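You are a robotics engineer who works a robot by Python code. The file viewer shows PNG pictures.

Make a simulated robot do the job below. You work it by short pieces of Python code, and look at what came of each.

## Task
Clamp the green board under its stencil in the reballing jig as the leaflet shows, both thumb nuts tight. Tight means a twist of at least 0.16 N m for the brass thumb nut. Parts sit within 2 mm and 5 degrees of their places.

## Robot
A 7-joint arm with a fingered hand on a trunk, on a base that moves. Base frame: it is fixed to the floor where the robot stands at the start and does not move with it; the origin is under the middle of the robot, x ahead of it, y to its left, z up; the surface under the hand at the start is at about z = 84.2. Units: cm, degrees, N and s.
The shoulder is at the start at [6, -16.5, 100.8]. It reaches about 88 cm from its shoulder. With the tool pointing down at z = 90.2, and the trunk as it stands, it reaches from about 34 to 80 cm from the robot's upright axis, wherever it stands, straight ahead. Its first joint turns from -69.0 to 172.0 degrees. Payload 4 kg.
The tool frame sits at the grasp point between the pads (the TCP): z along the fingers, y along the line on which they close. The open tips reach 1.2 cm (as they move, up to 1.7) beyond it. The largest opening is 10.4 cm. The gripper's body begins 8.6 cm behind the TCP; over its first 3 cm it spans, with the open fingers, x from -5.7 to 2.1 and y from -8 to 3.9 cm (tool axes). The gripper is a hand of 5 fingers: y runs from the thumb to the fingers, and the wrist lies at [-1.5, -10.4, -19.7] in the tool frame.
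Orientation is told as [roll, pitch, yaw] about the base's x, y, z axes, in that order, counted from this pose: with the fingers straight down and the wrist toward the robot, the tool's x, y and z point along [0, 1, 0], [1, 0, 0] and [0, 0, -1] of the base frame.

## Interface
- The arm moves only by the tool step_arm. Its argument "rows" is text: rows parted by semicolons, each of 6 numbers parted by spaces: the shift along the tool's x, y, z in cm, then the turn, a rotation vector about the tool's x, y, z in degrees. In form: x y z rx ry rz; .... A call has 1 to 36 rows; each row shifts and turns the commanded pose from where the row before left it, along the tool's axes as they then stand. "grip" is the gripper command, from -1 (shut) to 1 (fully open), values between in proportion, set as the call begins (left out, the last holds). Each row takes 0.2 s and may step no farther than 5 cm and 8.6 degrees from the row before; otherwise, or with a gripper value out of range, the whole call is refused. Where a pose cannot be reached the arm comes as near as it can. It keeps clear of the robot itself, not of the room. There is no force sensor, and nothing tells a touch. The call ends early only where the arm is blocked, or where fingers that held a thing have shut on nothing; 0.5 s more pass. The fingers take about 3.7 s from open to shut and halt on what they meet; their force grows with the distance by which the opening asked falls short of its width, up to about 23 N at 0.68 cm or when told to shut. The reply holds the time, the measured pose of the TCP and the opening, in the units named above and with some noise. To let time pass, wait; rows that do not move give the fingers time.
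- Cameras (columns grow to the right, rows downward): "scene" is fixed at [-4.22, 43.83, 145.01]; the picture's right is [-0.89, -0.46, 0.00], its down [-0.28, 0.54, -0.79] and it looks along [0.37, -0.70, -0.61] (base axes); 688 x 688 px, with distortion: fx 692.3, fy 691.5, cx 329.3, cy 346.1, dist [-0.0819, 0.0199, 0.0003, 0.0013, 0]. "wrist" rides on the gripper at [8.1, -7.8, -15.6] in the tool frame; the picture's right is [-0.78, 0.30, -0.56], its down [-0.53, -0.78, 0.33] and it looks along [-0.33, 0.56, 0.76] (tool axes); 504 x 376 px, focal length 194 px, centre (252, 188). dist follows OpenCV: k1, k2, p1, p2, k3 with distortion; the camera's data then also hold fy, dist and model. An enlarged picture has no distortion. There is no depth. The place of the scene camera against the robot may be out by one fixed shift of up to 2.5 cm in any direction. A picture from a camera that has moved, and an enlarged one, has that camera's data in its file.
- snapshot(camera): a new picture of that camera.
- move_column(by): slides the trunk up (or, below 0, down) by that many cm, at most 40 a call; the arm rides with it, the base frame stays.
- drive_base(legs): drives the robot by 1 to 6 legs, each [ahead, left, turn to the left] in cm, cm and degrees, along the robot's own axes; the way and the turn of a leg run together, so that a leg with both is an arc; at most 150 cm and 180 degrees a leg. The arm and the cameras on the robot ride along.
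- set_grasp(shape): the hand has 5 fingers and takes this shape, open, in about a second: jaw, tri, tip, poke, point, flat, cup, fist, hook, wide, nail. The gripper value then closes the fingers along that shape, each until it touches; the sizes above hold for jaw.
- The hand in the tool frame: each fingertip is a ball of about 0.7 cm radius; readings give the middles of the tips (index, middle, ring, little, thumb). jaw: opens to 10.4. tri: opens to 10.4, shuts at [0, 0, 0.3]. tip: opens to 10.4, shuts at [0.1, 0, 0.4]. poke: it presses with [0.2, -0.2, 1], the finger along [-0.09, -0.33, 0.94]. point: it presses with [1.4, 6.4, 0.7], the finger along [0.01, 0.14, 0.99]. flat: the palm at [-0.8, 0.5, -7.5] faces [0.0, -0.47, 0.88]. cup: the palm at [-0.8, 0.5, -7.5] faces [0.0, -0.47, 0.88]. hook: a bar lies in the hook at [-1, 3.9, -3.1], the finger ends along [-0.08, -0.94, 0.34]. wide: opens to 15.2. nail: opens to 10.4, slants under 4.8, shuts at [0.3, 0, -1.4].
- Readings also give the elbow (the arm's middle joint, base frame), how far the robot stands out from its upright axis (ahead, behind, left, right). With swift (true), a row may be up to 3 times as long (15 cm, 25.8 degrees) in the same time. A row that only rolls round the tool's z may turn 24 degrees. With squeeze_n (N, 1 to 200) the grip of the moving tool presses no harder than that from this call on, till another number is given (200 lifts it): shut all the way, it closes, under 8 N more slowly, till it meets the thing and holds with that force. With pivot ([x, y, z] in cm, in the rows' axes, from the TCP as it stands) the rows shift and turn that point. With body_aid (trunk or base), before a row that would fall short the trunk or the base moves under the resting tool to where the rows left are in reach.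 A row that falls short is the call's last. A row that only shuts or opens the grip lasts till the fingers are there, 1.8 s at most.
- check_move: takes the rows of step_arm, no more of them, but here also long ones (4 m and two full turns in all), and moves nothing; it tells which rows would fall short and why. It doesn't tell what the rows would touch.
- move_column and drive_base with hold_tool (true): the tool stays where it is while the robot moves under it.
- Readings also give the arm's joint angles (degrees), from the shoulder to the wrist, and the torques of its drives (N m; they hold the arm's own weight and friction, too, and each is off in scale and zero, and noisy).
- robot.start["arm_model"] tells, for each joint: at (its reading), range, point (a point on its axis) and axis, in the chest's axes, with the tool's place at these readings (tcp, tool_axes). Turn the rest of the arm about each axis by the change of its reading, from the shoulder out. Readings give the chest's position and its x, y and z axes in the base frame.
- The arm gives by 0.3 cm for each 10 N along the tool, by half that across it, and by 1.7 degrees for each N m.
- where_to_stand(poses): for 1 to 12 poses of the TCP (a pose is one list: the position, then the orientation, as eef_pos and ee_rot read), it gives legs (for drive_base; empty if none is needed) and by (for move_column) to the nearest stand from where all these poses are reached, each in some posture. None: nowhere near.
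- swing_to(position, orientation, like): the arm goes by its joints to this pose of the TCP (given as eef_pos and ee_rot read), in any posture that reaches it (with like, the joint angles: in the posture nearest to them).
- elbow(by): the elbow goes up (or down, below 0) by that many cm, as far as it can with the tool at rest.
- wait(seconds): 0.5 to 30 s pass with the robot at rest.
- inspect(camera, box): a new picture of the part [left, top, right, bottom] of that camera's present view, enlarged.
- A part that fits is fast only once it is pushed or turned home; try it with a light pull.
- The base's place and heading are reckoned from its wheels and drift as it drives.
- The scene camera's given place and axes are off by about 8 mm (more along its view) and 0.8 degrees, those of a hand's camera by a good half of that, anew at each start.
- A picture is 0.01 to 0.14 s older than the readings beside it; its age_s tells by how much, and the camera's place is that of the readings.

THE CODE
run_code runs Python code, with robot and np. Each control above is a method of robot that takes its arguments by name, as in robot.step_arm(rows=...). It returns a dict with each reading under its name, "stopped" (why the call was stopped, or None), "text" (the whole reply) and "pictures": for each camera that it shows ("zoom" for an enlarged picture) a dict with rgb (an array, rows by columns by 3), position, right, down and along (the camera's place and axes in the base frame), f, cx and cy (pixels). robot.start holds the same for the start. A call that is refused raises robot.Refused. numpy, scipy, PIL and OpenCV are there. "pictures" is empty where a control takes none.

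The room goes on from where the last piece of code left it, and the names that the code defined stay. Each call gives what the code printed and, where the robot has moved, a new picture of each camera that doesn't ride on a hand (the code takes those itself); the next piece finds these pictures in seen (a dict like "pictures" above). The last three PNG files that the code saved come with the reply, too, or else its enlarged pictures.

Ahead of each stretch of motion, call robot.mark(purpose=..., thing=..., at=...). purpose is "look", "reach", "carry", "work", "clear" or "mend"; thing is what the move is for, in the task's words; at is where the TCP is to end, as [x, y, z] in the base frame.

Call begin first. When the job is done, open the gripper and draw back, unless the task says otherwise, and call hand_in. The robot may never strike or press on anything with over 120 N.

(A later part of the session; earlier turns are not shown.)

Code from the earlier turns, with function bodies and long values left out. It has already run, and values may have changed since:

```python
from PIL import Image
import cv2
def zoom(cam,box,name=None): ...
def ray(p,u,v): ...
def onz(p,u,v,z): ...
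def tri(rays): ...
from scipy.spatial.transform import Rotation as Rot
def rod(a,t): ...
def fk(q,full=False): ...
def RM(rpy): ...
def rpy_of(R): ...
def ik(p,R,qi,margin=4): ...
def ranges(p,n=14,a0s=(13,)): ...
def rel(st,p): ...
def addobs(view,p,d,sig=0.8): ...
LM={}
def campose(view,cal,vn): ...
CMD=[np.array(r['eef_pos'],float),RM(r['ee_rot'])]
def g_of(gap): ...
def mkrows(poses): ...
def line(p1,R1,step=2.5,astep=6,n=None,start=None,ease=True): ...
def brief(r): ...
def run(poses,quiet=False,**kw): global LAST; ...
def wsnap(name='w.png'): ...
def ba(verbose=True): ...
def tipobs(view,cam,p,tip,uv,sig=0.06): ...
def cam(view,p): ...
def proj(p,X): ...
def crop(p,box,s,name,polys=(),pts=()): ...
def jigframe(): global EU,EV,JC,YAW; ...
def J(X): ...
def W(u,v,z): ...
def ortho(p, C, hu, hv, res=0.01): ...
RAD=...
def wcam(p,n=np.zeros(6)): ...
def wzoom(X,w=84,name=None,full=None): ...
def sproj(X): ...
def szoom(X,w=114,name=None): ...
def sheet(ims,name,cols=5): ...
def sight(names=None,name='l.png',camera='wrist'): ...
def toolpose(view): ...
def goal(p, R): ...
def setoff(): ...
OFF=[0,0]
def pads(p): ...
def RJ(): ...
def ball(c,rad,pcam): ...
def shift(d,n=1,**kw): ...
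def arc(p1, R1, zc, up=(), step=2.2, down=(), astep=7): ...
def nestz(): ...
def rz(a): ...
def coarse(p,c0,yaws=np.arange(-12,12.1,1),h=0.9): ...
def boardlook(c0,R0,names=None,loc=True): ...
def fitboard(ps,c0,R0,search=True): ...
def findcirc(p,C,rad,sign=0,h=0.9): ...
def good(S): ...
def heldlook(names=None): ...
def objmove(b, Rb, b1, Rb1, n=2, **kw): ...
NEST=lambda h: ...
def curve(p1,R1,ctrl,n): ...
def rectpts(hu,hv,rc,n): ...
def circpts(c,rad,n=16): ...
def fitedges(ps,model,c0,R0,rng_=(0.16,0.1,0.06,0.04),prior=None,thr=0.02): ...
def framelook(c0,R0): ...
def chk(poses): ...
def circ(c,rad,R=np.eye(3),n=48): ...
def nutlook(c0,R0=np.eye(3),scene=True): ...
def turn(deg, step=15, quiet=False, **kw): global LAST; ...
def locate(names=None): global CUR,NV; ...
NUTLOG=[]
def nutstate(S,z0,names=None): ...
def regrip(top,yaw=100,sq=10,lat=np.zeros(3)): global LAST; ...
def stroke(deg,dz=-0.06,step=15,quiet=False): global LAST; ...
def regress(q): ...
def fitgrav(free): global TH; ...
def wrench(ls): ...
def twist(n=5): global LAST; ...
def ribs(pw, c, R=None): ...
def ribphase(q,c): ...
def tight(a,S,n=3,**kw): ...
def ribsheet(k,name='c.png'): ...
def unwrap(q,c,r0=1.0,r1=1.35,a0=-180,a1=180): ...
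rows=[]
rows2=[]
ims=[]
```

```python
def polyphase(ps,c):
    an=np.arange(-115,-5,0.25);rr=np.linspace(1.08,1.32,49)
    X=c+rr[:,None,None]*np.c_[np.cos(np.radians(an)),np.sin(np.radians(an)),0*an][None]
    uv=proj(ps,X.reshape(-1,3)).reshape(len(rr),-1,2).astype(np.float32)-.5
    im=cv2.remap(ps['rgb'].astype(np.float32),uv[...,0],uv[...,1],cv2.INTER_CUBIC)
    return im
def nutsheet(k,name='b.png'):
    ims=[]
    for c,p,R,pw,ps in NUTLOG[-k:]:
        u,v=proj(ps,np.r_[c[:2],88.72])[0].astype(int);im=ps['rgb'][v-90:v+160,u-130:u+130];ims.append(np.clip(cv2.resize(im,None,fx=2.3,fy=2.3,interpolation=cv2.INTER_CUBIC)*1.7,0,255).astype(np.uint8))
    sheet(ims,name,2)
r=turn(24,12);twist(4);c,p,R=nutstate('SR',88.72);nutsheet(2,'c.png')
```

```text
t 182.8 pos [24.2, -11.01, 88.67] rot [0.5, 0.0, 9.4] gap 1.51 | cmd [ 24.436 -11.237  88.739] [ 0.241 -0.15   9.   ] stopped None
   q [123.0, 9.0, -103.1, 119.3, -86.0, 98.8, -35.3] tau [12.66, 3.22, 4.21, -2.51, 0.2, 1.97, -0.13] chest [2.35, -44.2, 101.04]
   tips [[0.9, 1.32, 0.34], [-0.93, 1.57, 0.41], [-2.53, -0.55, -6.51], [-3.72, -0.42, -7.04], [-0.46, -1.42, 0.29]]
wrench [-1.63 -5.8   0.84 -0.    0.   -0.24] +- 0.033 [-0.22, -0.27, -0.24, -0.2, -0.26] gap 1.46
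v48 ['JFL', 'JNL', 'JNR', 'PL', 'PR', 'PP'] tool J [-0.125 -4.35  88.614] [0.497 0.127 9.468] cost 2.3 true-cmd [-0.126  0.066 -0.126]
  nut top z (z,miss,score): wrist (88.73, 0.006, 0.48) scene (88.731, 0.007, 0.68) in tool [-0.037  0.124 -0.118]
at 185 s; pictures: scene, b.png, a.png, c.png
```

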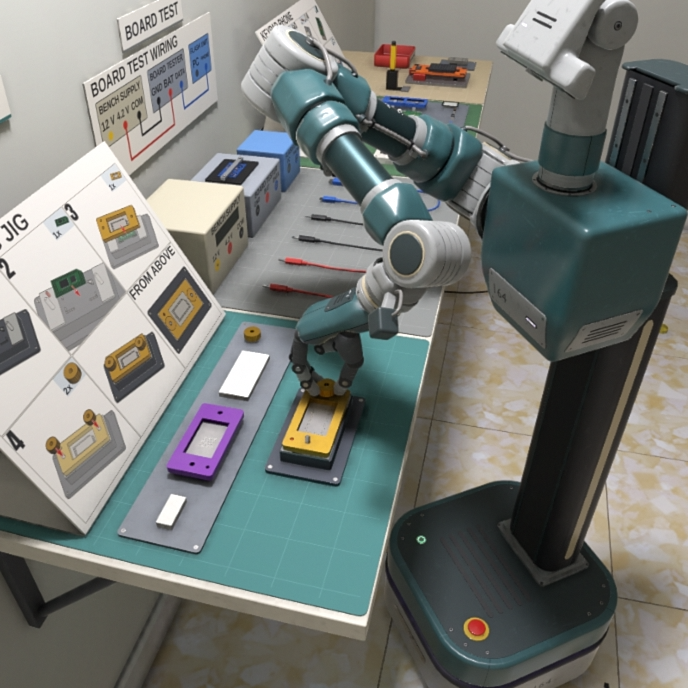

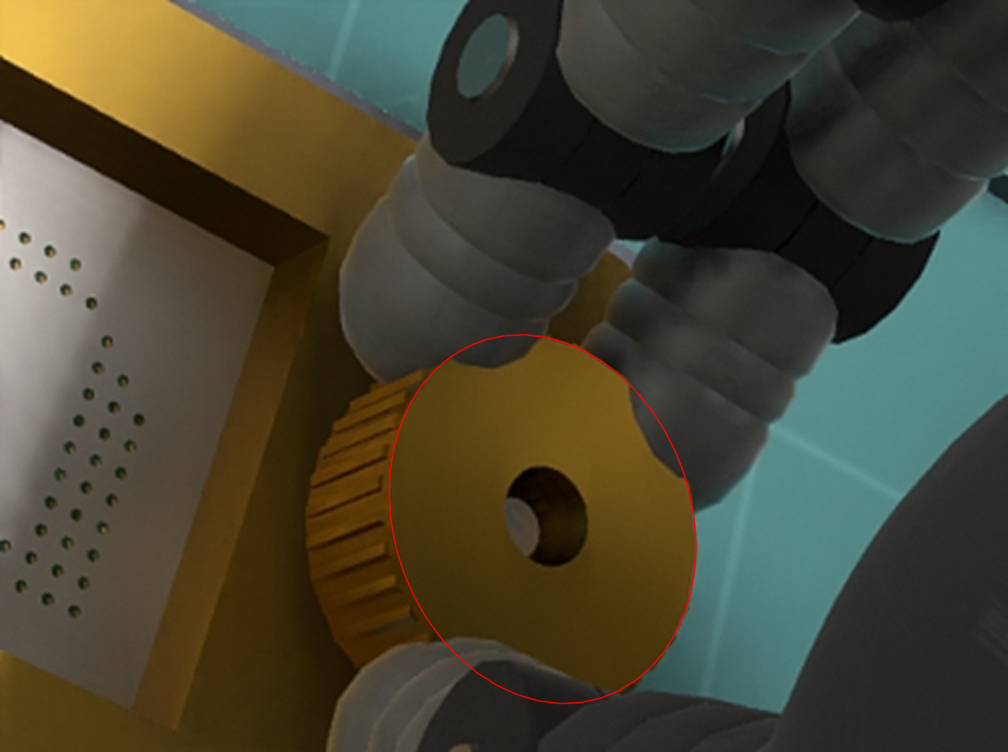

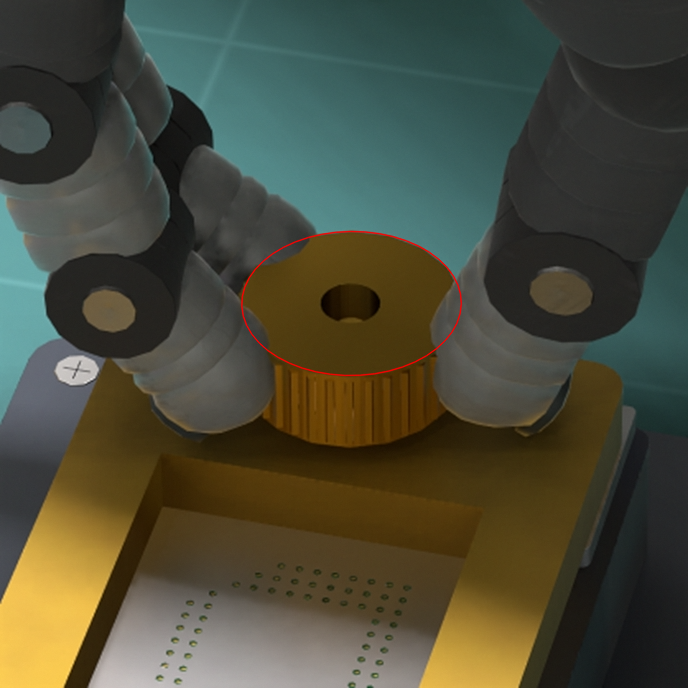

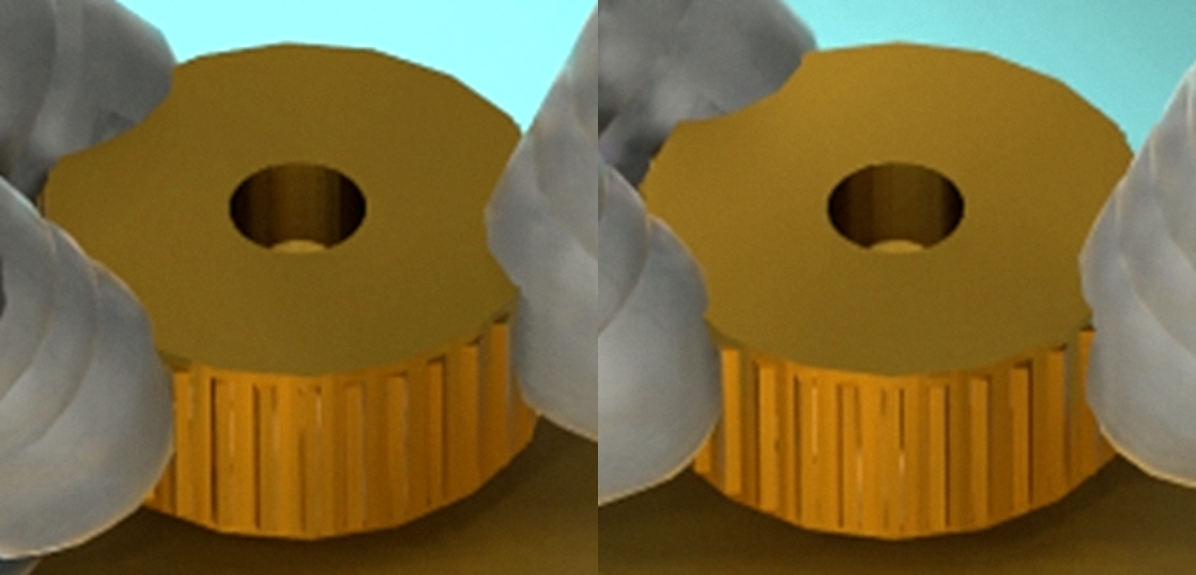

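```python
robot.mark(purpose='clear',thing='first thumb nut',at=(CMD[0]+[0,0,2.5]).round(1).tolist())
r=shift([0,0,0],grip=g_of(3.9),squeeze_n=200)
twist(6);c,p,R=nutstate('SR',88.72);nutsheet(2,'c.png')
```

```text
t 186.3 pos [24.43, -11.33, 88.79] rot [0.1, -0.1, 9.0] gap 3.96 | cmd [ 24.436 -11.237  88.739] [ 0.241 -0.15   9.   ] stopped None
   q [123.1, 9.0, -103.2, 119.2, -85.5, 99.2, -35.2] tau [12.63, 2.22, 5.45, -2.84, -0.44, 0.65, -0.19] chest [2.44, -44.31, 101.01]
   tips [[1.02, 2.66, 0.45], [-0.92, 2.55, 0.39], [-2.49, -0.74, -5.81], [-3.61, -0.83, -6.5], [-0.05, -2.74, 0.27]]
wrench [-0.1  -0.03 -0.09  0.    0.    0.01] +- 0.031 [0.04, 0.01, 0.0, -0.0, -0.01, 0.01, 0.01] gap 3.96
v49 ['JFL', 'JNL', 'JNR', 'PL', 'PR', 'PP'] tool J [-0.02  -4.639 88.636] [0.119 0.102 8.998] cost 2.6 true-cmd [ 0.046 -0.189 -0.103]
  nut top z (z,miss,score): wrist (88.739, 0.001, 0.42) scene (88.741, 0.014, 0.66) in tool [ 0.241 -0.005 -0.105]
at 189 s; pictures: scene, b.png, a.png, c.png
```

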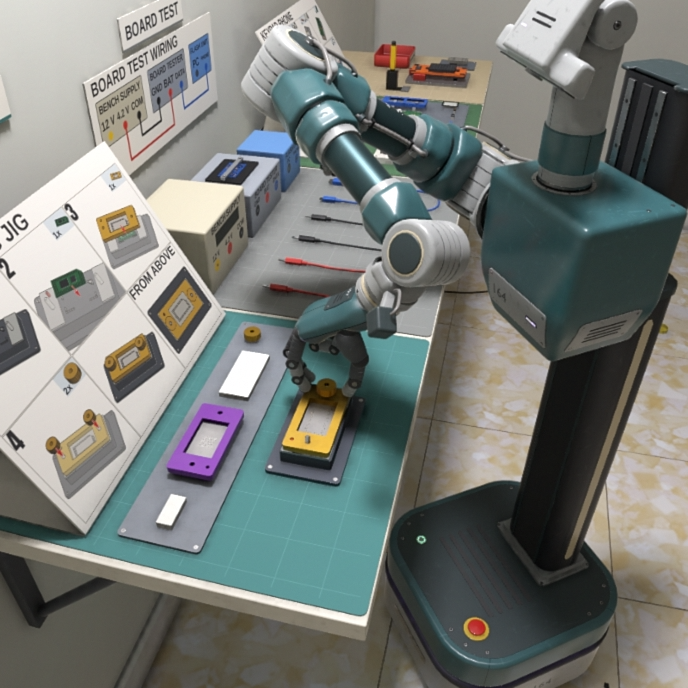

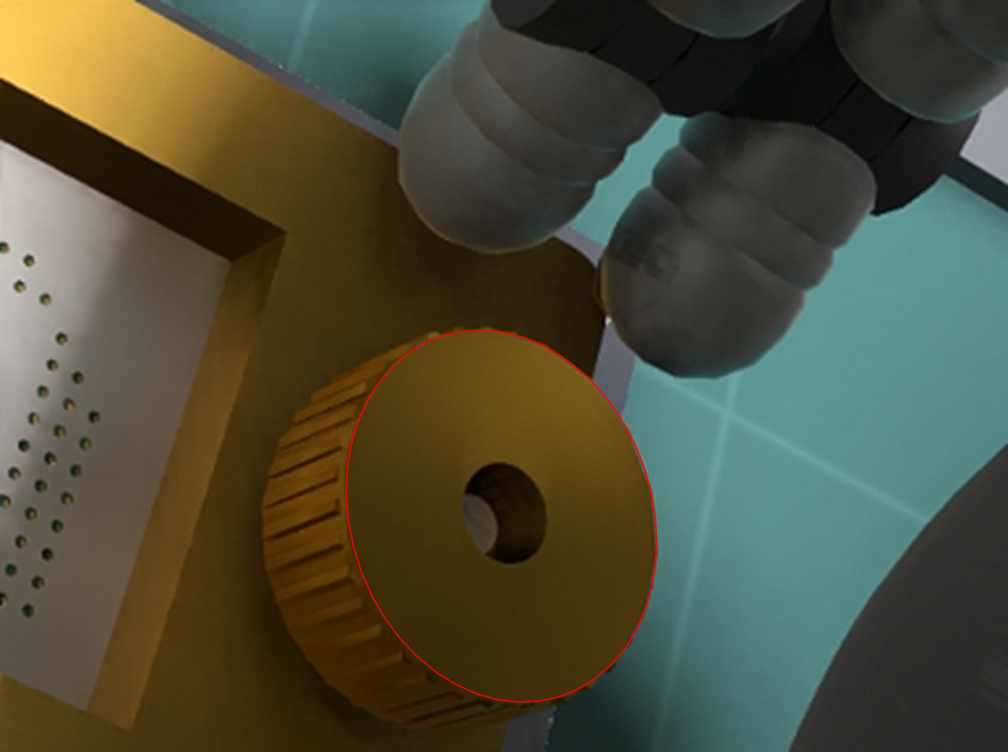

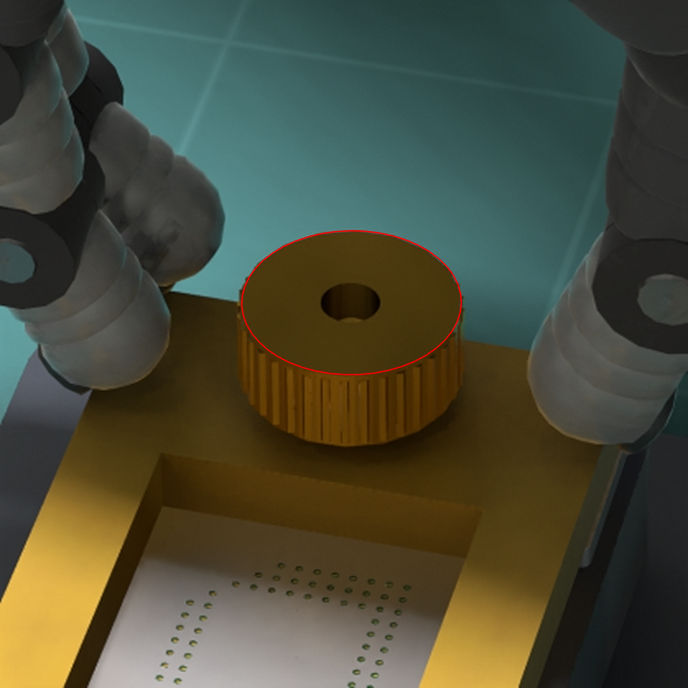

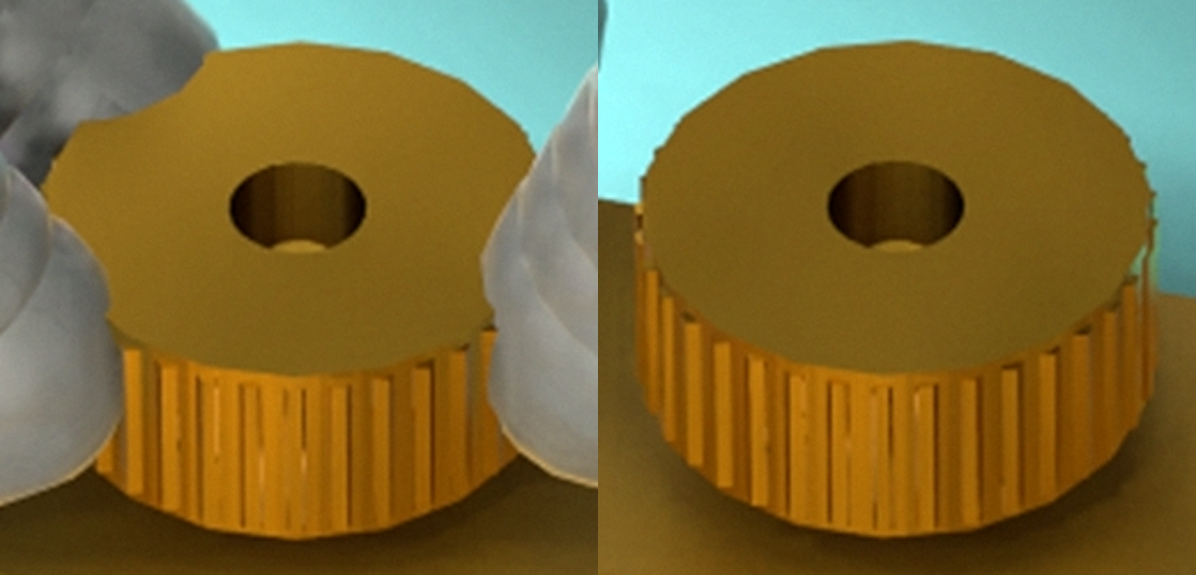

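```python
NT=np.array([0.08,0.0,-0.05])
R1=RM([0,0,55]);p1=LM['NF']-R1@NT
OFF[:]=[np.array([0.15,-.13,-.13]),Rot.from_euler('xyz',[0,.25,.2],degrees=True).as_matrix()]
robot.mark(purpose='reach',thing='second thumb nut',at=p1.round(1).tolist())
path=arc(*goal(p1+[0,0,0.5],R1),91.3,up=(.7,1.2),down=(1.2,.7),step=2.2)
print(robot.check_move(rows=mkrows(path))['text'][:40])
r=run(path)
p,R=locate();print('nut in tool',R.T@(LM['NF']-p))
zoom('wrist',[170,160,350,294],'b.png');
```

```text
every row is in reach
fingertips at the 
t 193.0 pos [40.86, -19.09, 86.54] rot [0.0, 0.0, 54.7] gap 3.96 | cmd [ 40.902 -19.258  86.446] [-0.204 -0.144 54.8  ] stopped None
   q [118.1, 60.8, -108.9, 136.4, -112.4, 72.6, -104.7] tau [10.61, -3.12, 6.49, -1.88, -0.61, -0.09, -0.12] chest [2.52, -44.38, 100.94]
   tips [[1.02, 2.66, 0.45], [-0.92, 2.55, 0.39], [-2.51, -0.7, -5.53], [-3.6, -0.81, -6.19], [-0.02, -2.67, 0.28]]
v50 ['TNR', 'JFL', 'JFR', 'PL', 'PR', 'NF'] tool J [ 14.157 -16.095  86.497] [-0.023  0.189 54.741] cost 5.9 true-cmd [0.089 0.106 0.051]
nut in tool [-0.106 -0.155  0.632]
at 193 s; pictures: scene, l.png, b.png
```

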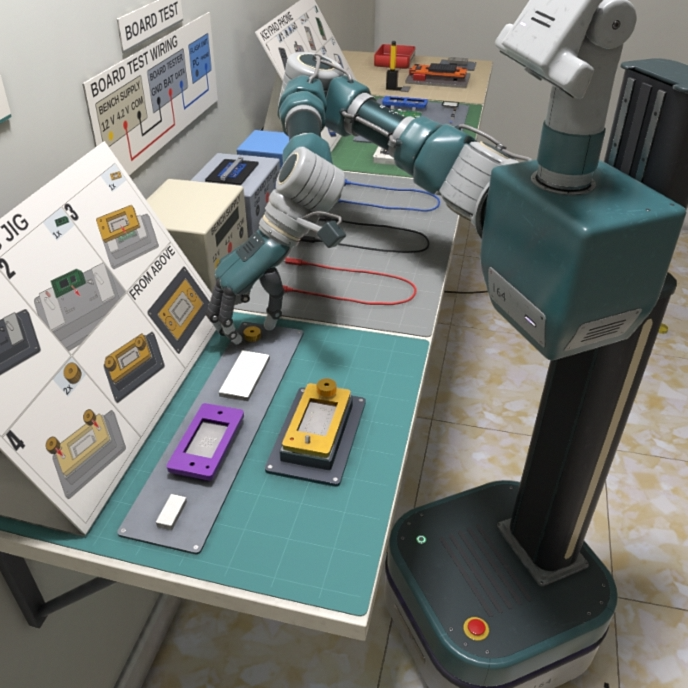

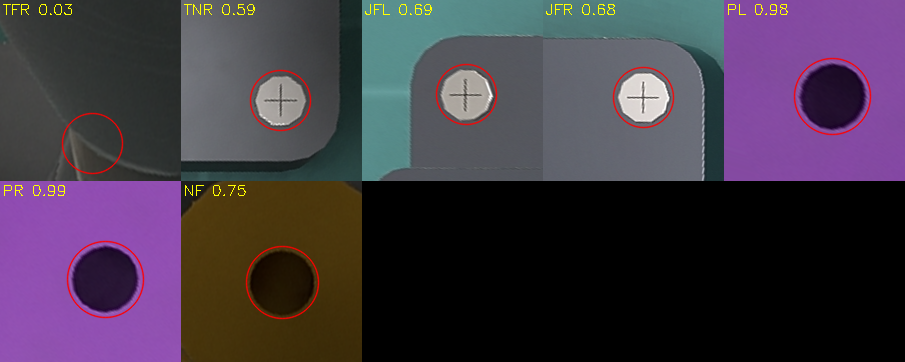

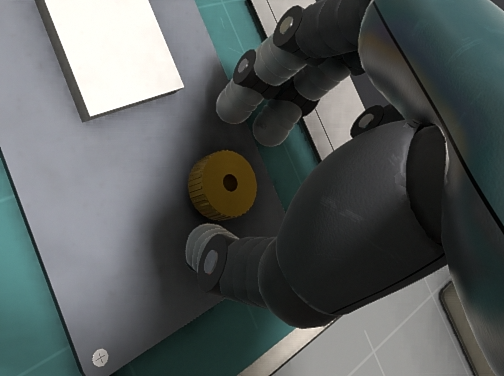

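```python
d=R@(R.T@(LM['NF']-p)-np.array([0.08,0.0,-0.04]))
r=shift(d,n=2,quiet=True)
RAD.pop('NF')
r=shift([0,0,0],grip=-1,squeeze_n=9)
p,R=locate();c,pw,ps=nutlook(LM['NF']);print(wrench([r])[0].round(2))
```

```text
t 195.6 pos [40.92, -19.4, 85.73] rot [0.0, 0.0, 54.7] gap 1.71 | cmd [ 40.963 -19.494  85.775] [-0.204 -0.144 54.8  ] stopped None
   q [118.7, 61.2, -111.1, 137.0, -113.8, 71.5, -104.0] tau [9.24, -2.93, 6.19, -1.22, -0.54, -0.15, -0.25] chest [2.51, -44.38, 100.99]
   tips [[0.88, 1.08, 0.36], [-0.91, 1.45, 0.34], [-2.5, -0.72, -5.92], [-3.59, -0.67, -6.5], [-0.02, -1.88, 0.31]]
v51 ['TNR', 'JFL', 'JFR', 'PR'] tool J [ 14.137 -16.407  85.788] [ 0.04   0.195 54.713] cost 4.3 true-cmd [0.083 0.034 0.013]
hole wrist [ 13.997 -16.488  85.866] 0.68 scene [ 13.997 -16.498  85.866] 1.27
  tri [ 13.992 -16.488  85.874] [0.001 0.001]
  in tool [ 0.033 -0.163 -0.085]
[-0.58 -0.16 -0.86  0.   -0.    0.09]
at 196 s; pictures: scene, l.png, b.png, a.png
```

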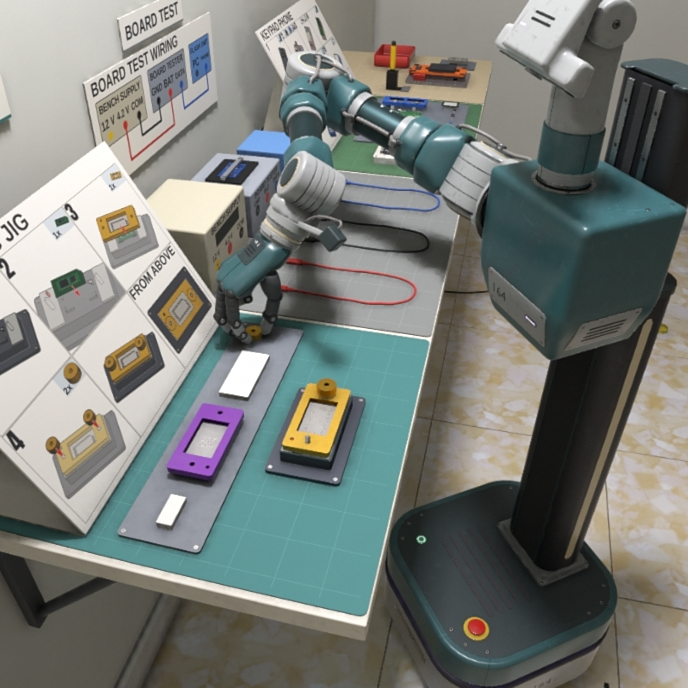

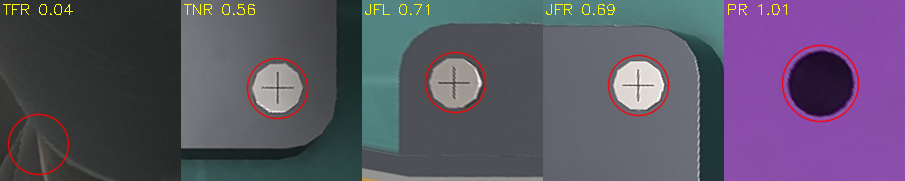

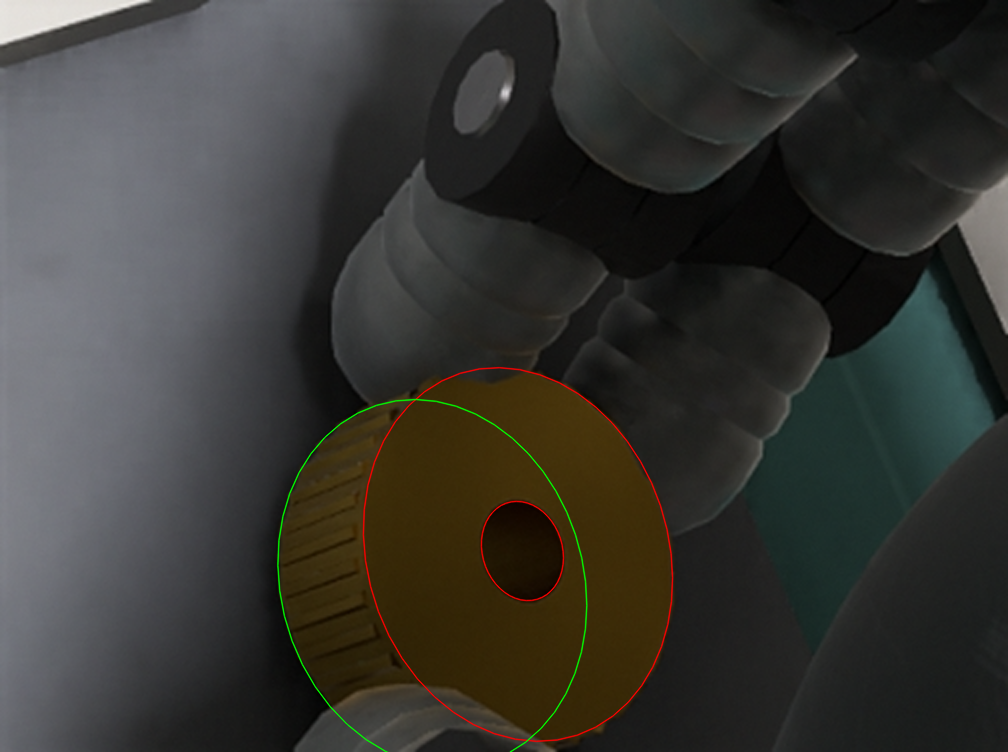

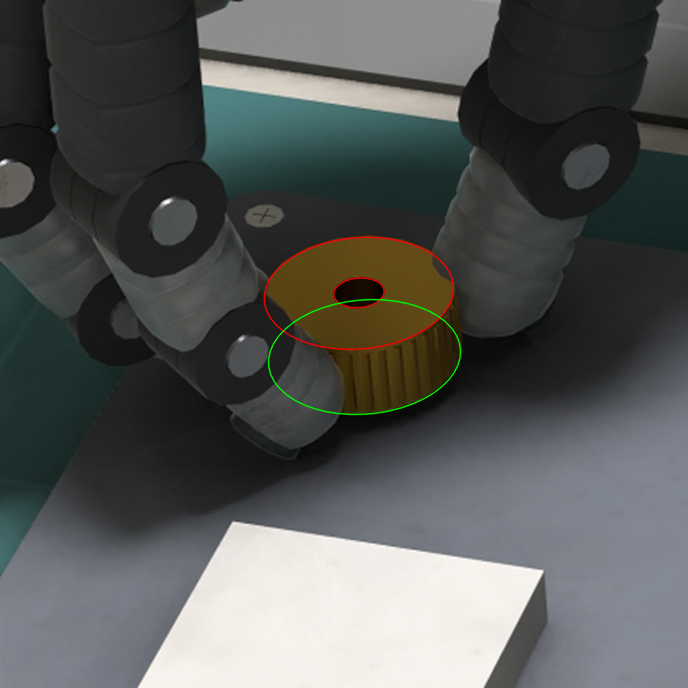

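```python
nt=R.T@(c-p);Rnt=R.T@rz(55)
R1=rz(100)@Rnt.T;tgt=LM['SL']+[0,0,1.3+0.35];p1=tgt-R1@nt
OFF[:]=[np.array([.08,-.1,-.08]),R@CMD[1].T]
path=arc(*goal(p1,R1),91.5,up=(.6,1.0),down=(.5,.3),step=2.2)
robot.mark(purpose='carry',thing='second thumb nut',at=p1.round(1).tolist())
r=run(path)
for k in ('TFL','TNL'): RAD[k]=(.26,1)
p,R=locate();c,pw,ps=nutlook(p+R@nt,R@Rnt);print(J(LM['SL']))
```

```text
t 199.4 pos [22.26, -2.32, 89.92] rot [-0.3, 0.3, 99.7] gap 1.64 | cmd [22.266 -2.38  89.979] [-0.372  0.128 99.799] stopped None
   q [113.3, 24.2, -98.8, 113.6, -96.5, 55.0, -133.4] tau [14.74, 1.42, 7.5, -2.17, -0.51, -0.61, -0.12] chest [2.49, -44.27, 100.91]
   tips [[0.88, 1.08, 0.36], [-0.89, 1.3, 0.27], [-2.43, -0.56, -6.51], [-3.76, -0.62, -7.09], [-0.02, -1.88, 0.31]]
v52 ['JNL', 'JFR', 'JNR', 'PR'] tool J [ 0.105  4.664 89.842] [-0.41   0.472 99.653] cost 2.3 true-cmd [ 0.109  0.017 -0.138]
hole wrist [ 0.019  4.465 89.928] 0.68 scene [-0.441  4.785 89.928] 0.05
  in tool [ 0.07  -0.206 -0.085]
[ 0.004  4.398 88.335]
at 199 s; pictures: scene, l.png, b.png, a.png
```

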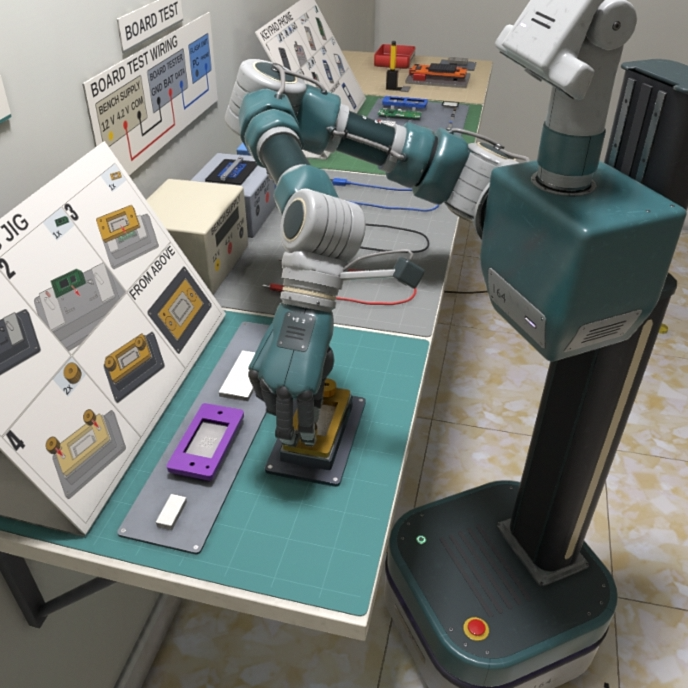

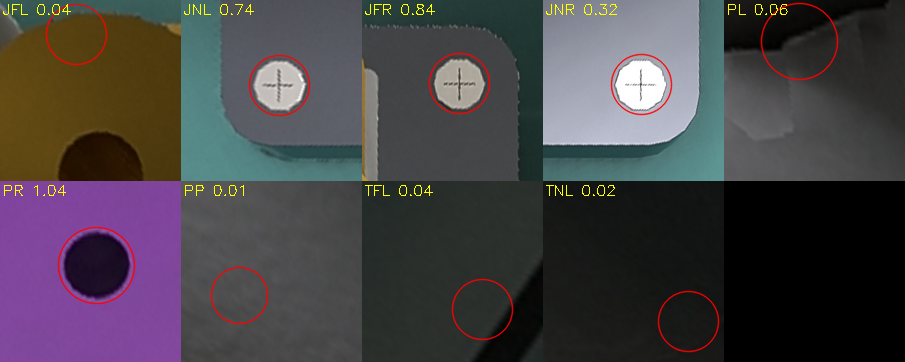

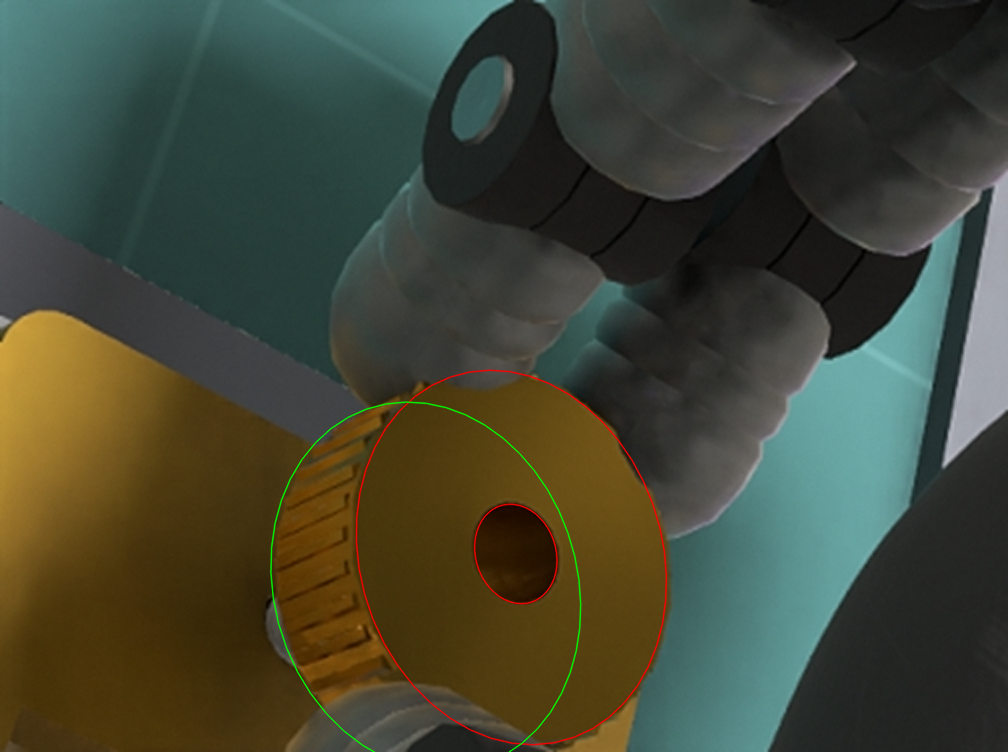

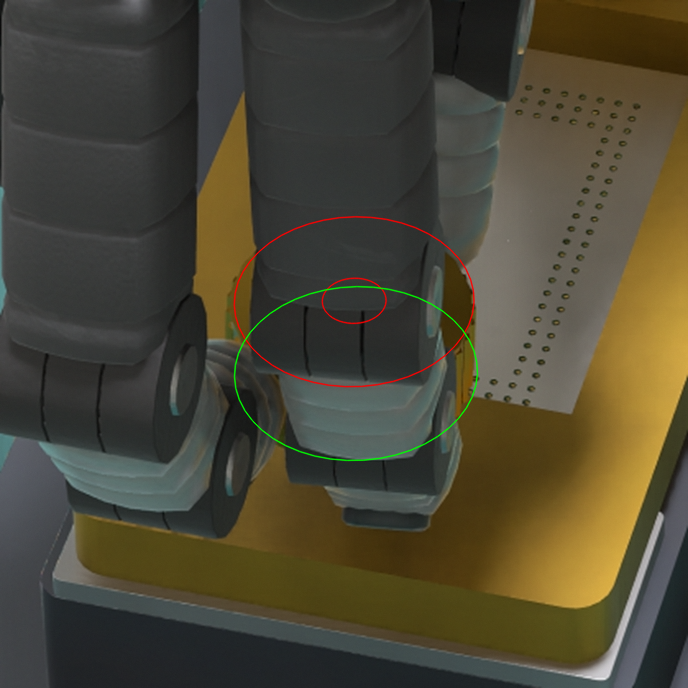

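```python
nt=R.T@(c-p)+np.array([-.03,.03,.06])
d=-0.05*EU-0.1*EV
robot.mark(purpose='carry',thing='second thumb nut',at=(CMD[0]+d+[0,0,-.9]).round(1).tolist())
r=run([(CMD[0]+d+[0,0,z],CMD[1]) for z in (-.08,-.24,-.42)]);print(wrench([r])[0].round(2))
JS=['JNL','JFR','JNR','PR']
p,R=locate(JS);c,pw,ps=nutlook(p+R@nt,R@Rnt)
```

```text
t 200.6 pos [22.23, -2.43, 89.64] rot [-0.4, 0.2, 99.6] gap 1.55 | cmd [22.241 -2.489 89.559] [-0.372  0.128 99.799] stopped None
   q [113.0, 24.2, -99.1, 114.1, -97.3, 54.8, -132.8] tau [14.5, 0.53, 7.72, -2.5, -0.38, -0.53, -0.2] chest [2.48, -44.27, 100.91]
   tips [[0.88, 1.08, 0.36], [-0.93, 1.39, 0.37], [-2.55, -0.46, -6.62], [-3.76, -0.62, -7.09], [-0.02, -1.88, 0.31]]
[-0.46 -0.23  0.46 -0.    0.    0.05]
v53 ['JNL', 'JFR', 'JNR', 'PR'] tool J [-0.003  4.581 89.508] [-0.377  0.403 99.629] cost 0.7 true-cmd [ 0.048  0.019 -0.052]
hole wrist [-0.066  4.409 89.534] 1.06 scene [ 0.454  4.809 89.534] 0.06
  in tool [ 0.05  -0.176 -0.025]
at 201 s; pictures: scene, l.png, b.png, a.png
```

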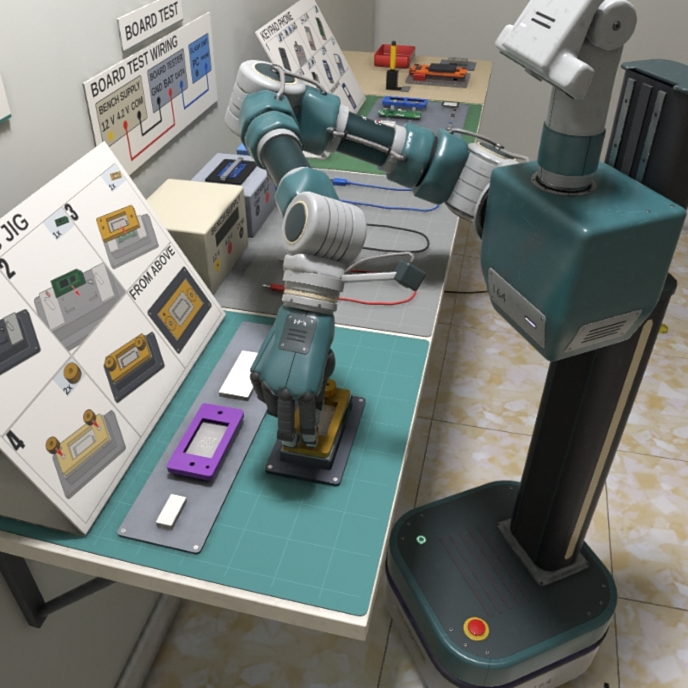

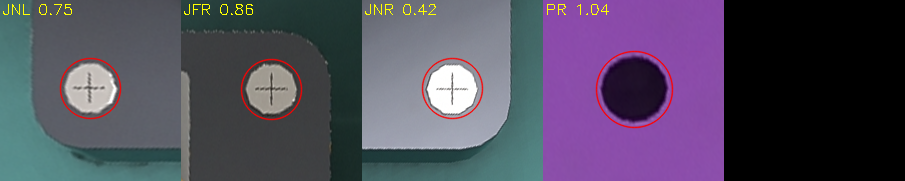

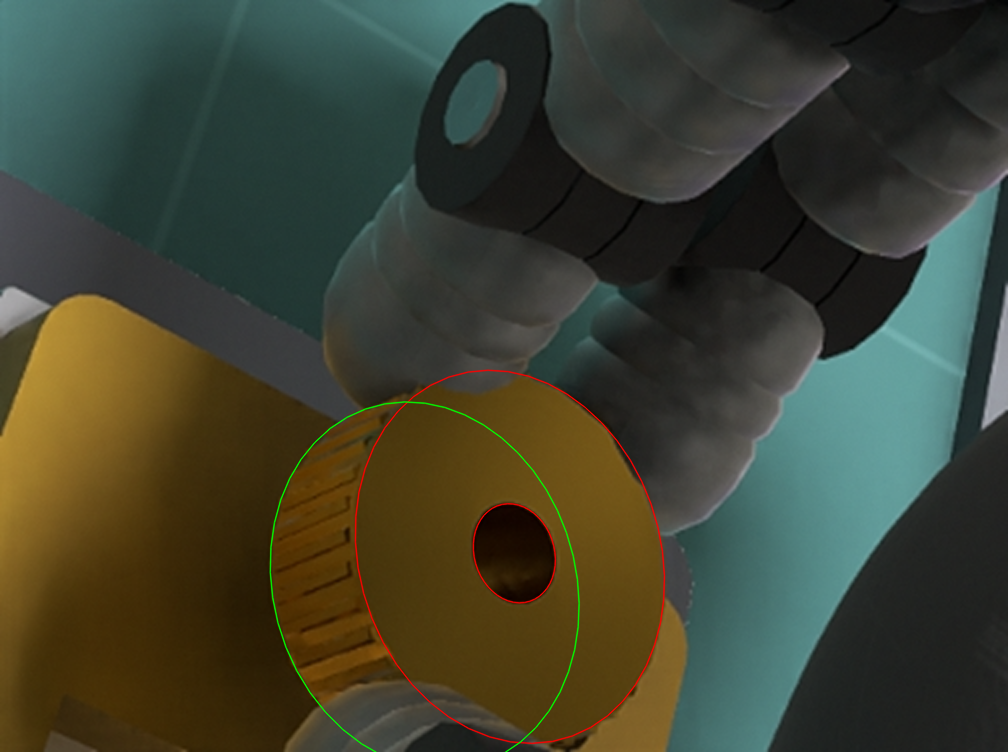

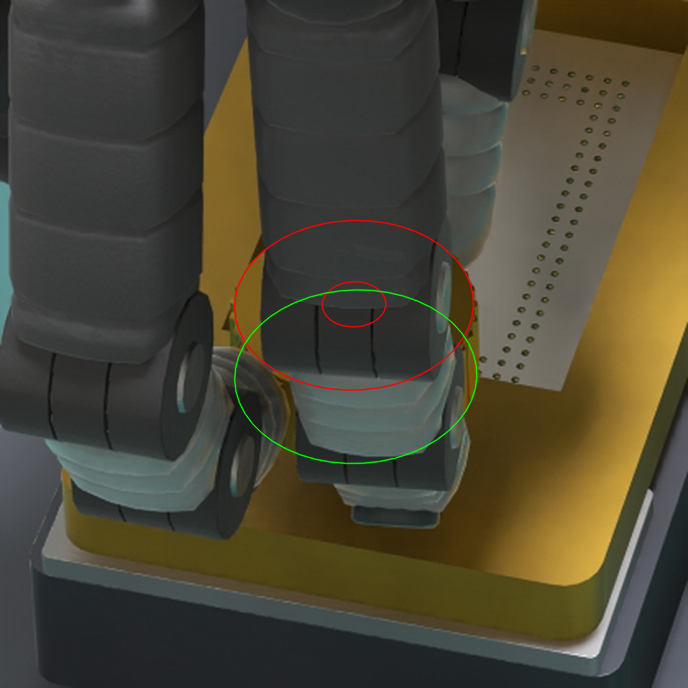

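```python
d=0.055*EU-0.01*EV
r=run([(CMD[0]+d+[0,0,z],CMD[1]) for z in (-.1,-.28,-.45,-.58)]);print(wrench([r])[0].round(2))
c,p,R=nutstate('SL',89.11,JS)
```

```text
t 201.6 pos [22.27, -2.59, 89.15] rot [-0.3, 0.2, 99.7] gap 1.54 | cmd [22.297 -2.486 88.979] [-0.372  0.128 99.799] stopped None
   q [112.5, 24.2, -99.4, 114.2, -98.1, 54.5, -132.5] tau [13.53, 0.82, 6.15, -2.01, -0.27, -0.31, -0.15] chest [2.49, -44.28, 100.92]
   tips [[0.83, 1.13, 0.36], [-0.92, 1.33, 0.39], [-2.55, -0.46, -6.62], [-3.76, -0.62, -7.09], [-0.02, -1.88, 0.31]]
[-0.05  0.22 -3.12  0.    0.   -0.03]
v54 ['JNL', 'JFR', 'JNR', 'PR'] tool J [ 0.059  4.586 89.057] [-0.334  0.294 99.694] cost 2.1 true-cmd [0.052 0.036 0.078]
  nut top z (z,miss,score): wrist (89.112, 0.014, 0.96) scene (88.846, 0.619, 0.06) in tool [ 0.041 -0.192 -0.054]
at 202 s; pictures: scene, l.png, b.png, a.png
```

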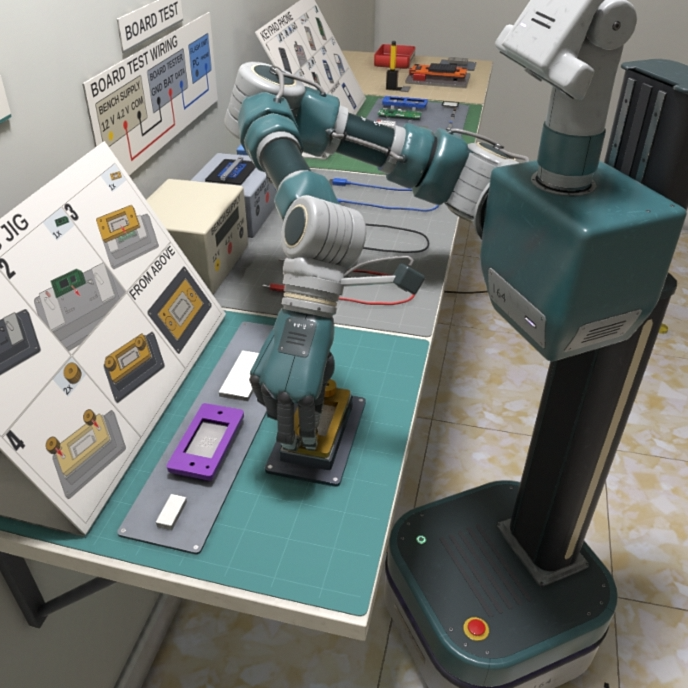

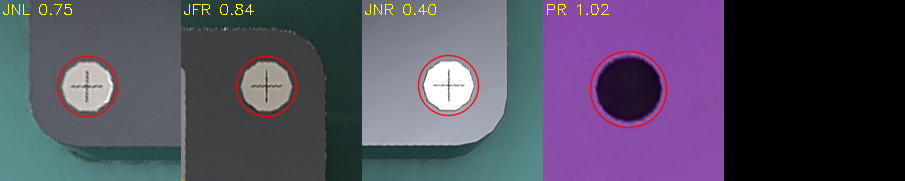

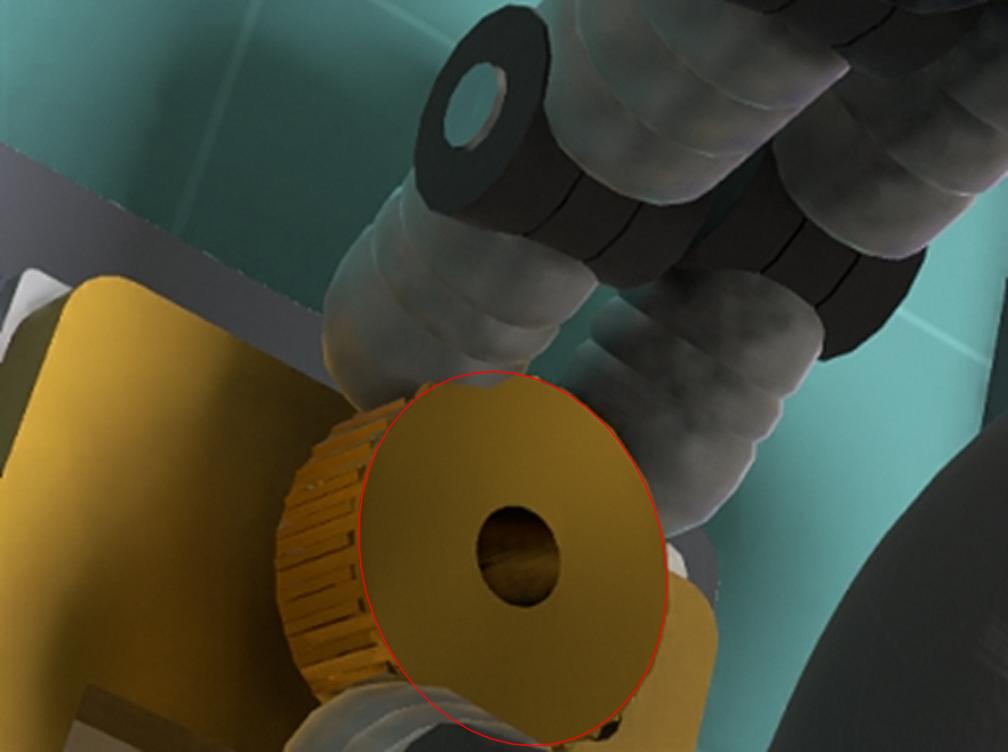

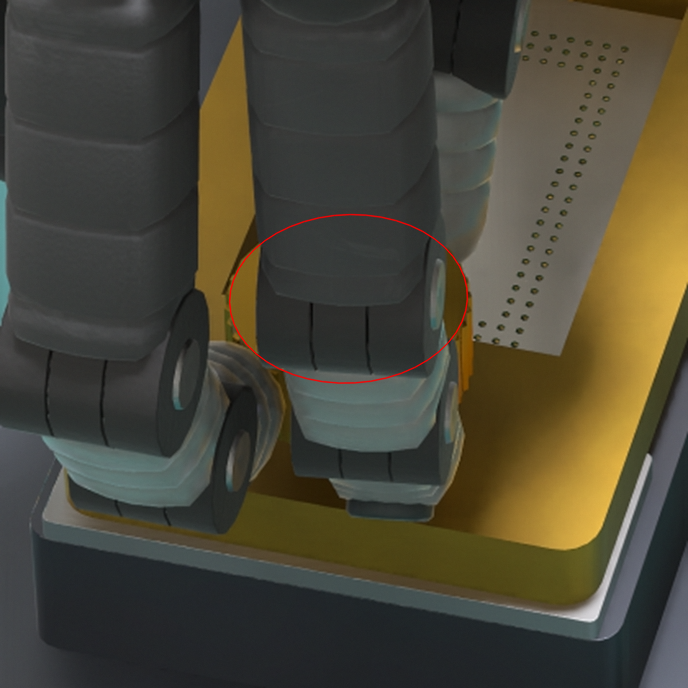

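```python
PIV=np.array([0.05,-0.17,0.0])
t=robot.check_move(rows='; '.join(['0 0 0 0 0 15']*20))['text'];print(t[:60]);assert t.startswith('every row')
robot.mark(purpose='work',thing='second thumb nut',at=[22.4,-2.65,88.8])
r=stroke(300,dz=-0.04,step=13);print(wrench([r])[0].round(2))
c,p,R=nutstate('SL',89.05)
```

```text
every row is in reach
fingertips at the last pose, as now be
t 206.7 pos [22.08, -2.53, 88.85] rot [0.4, 0.5, 160.0] gap 1.51 | cmd [22.135 -2.556 88.938] [ -0.076   0.386 159.799] stopped None
   q [113.6, 19.5, -107.2, 93.1, -39.2, 55.4, 127.1] tau [16.15, 1.01, 7.27, -2.29, 0.52, -0.65, -0.14] chest [2.49, -44.3, 100.89]
   tips [[0.83, 1.13, 0.36], [-0.77, 1.25, 0.44], [-2.55, -0.46, -6.62], [-3.76, -0.62, -7.09], [-0.02, -1.88, 0.31]]
[ 0.11  1.27 -1.09 -0.   -0.01 -0.04]
v55 ['JFL', 'JNL', 'JNR', 'PL', 'PP'] tool J [-0.201  4.52  88.957] [  0.311   0.661 160.247] cost 7.4 true-cmd [-0.022 -0.021  0.019]
  nut top z (z,miss,score): wrist (89.048, 0.01, 0.66) scene (89.035, 0.016, 0.31) in tool [-0.012 -0.239 -0.088]
at 207 s; pictures: scene, l.png, b.png, a.png
```

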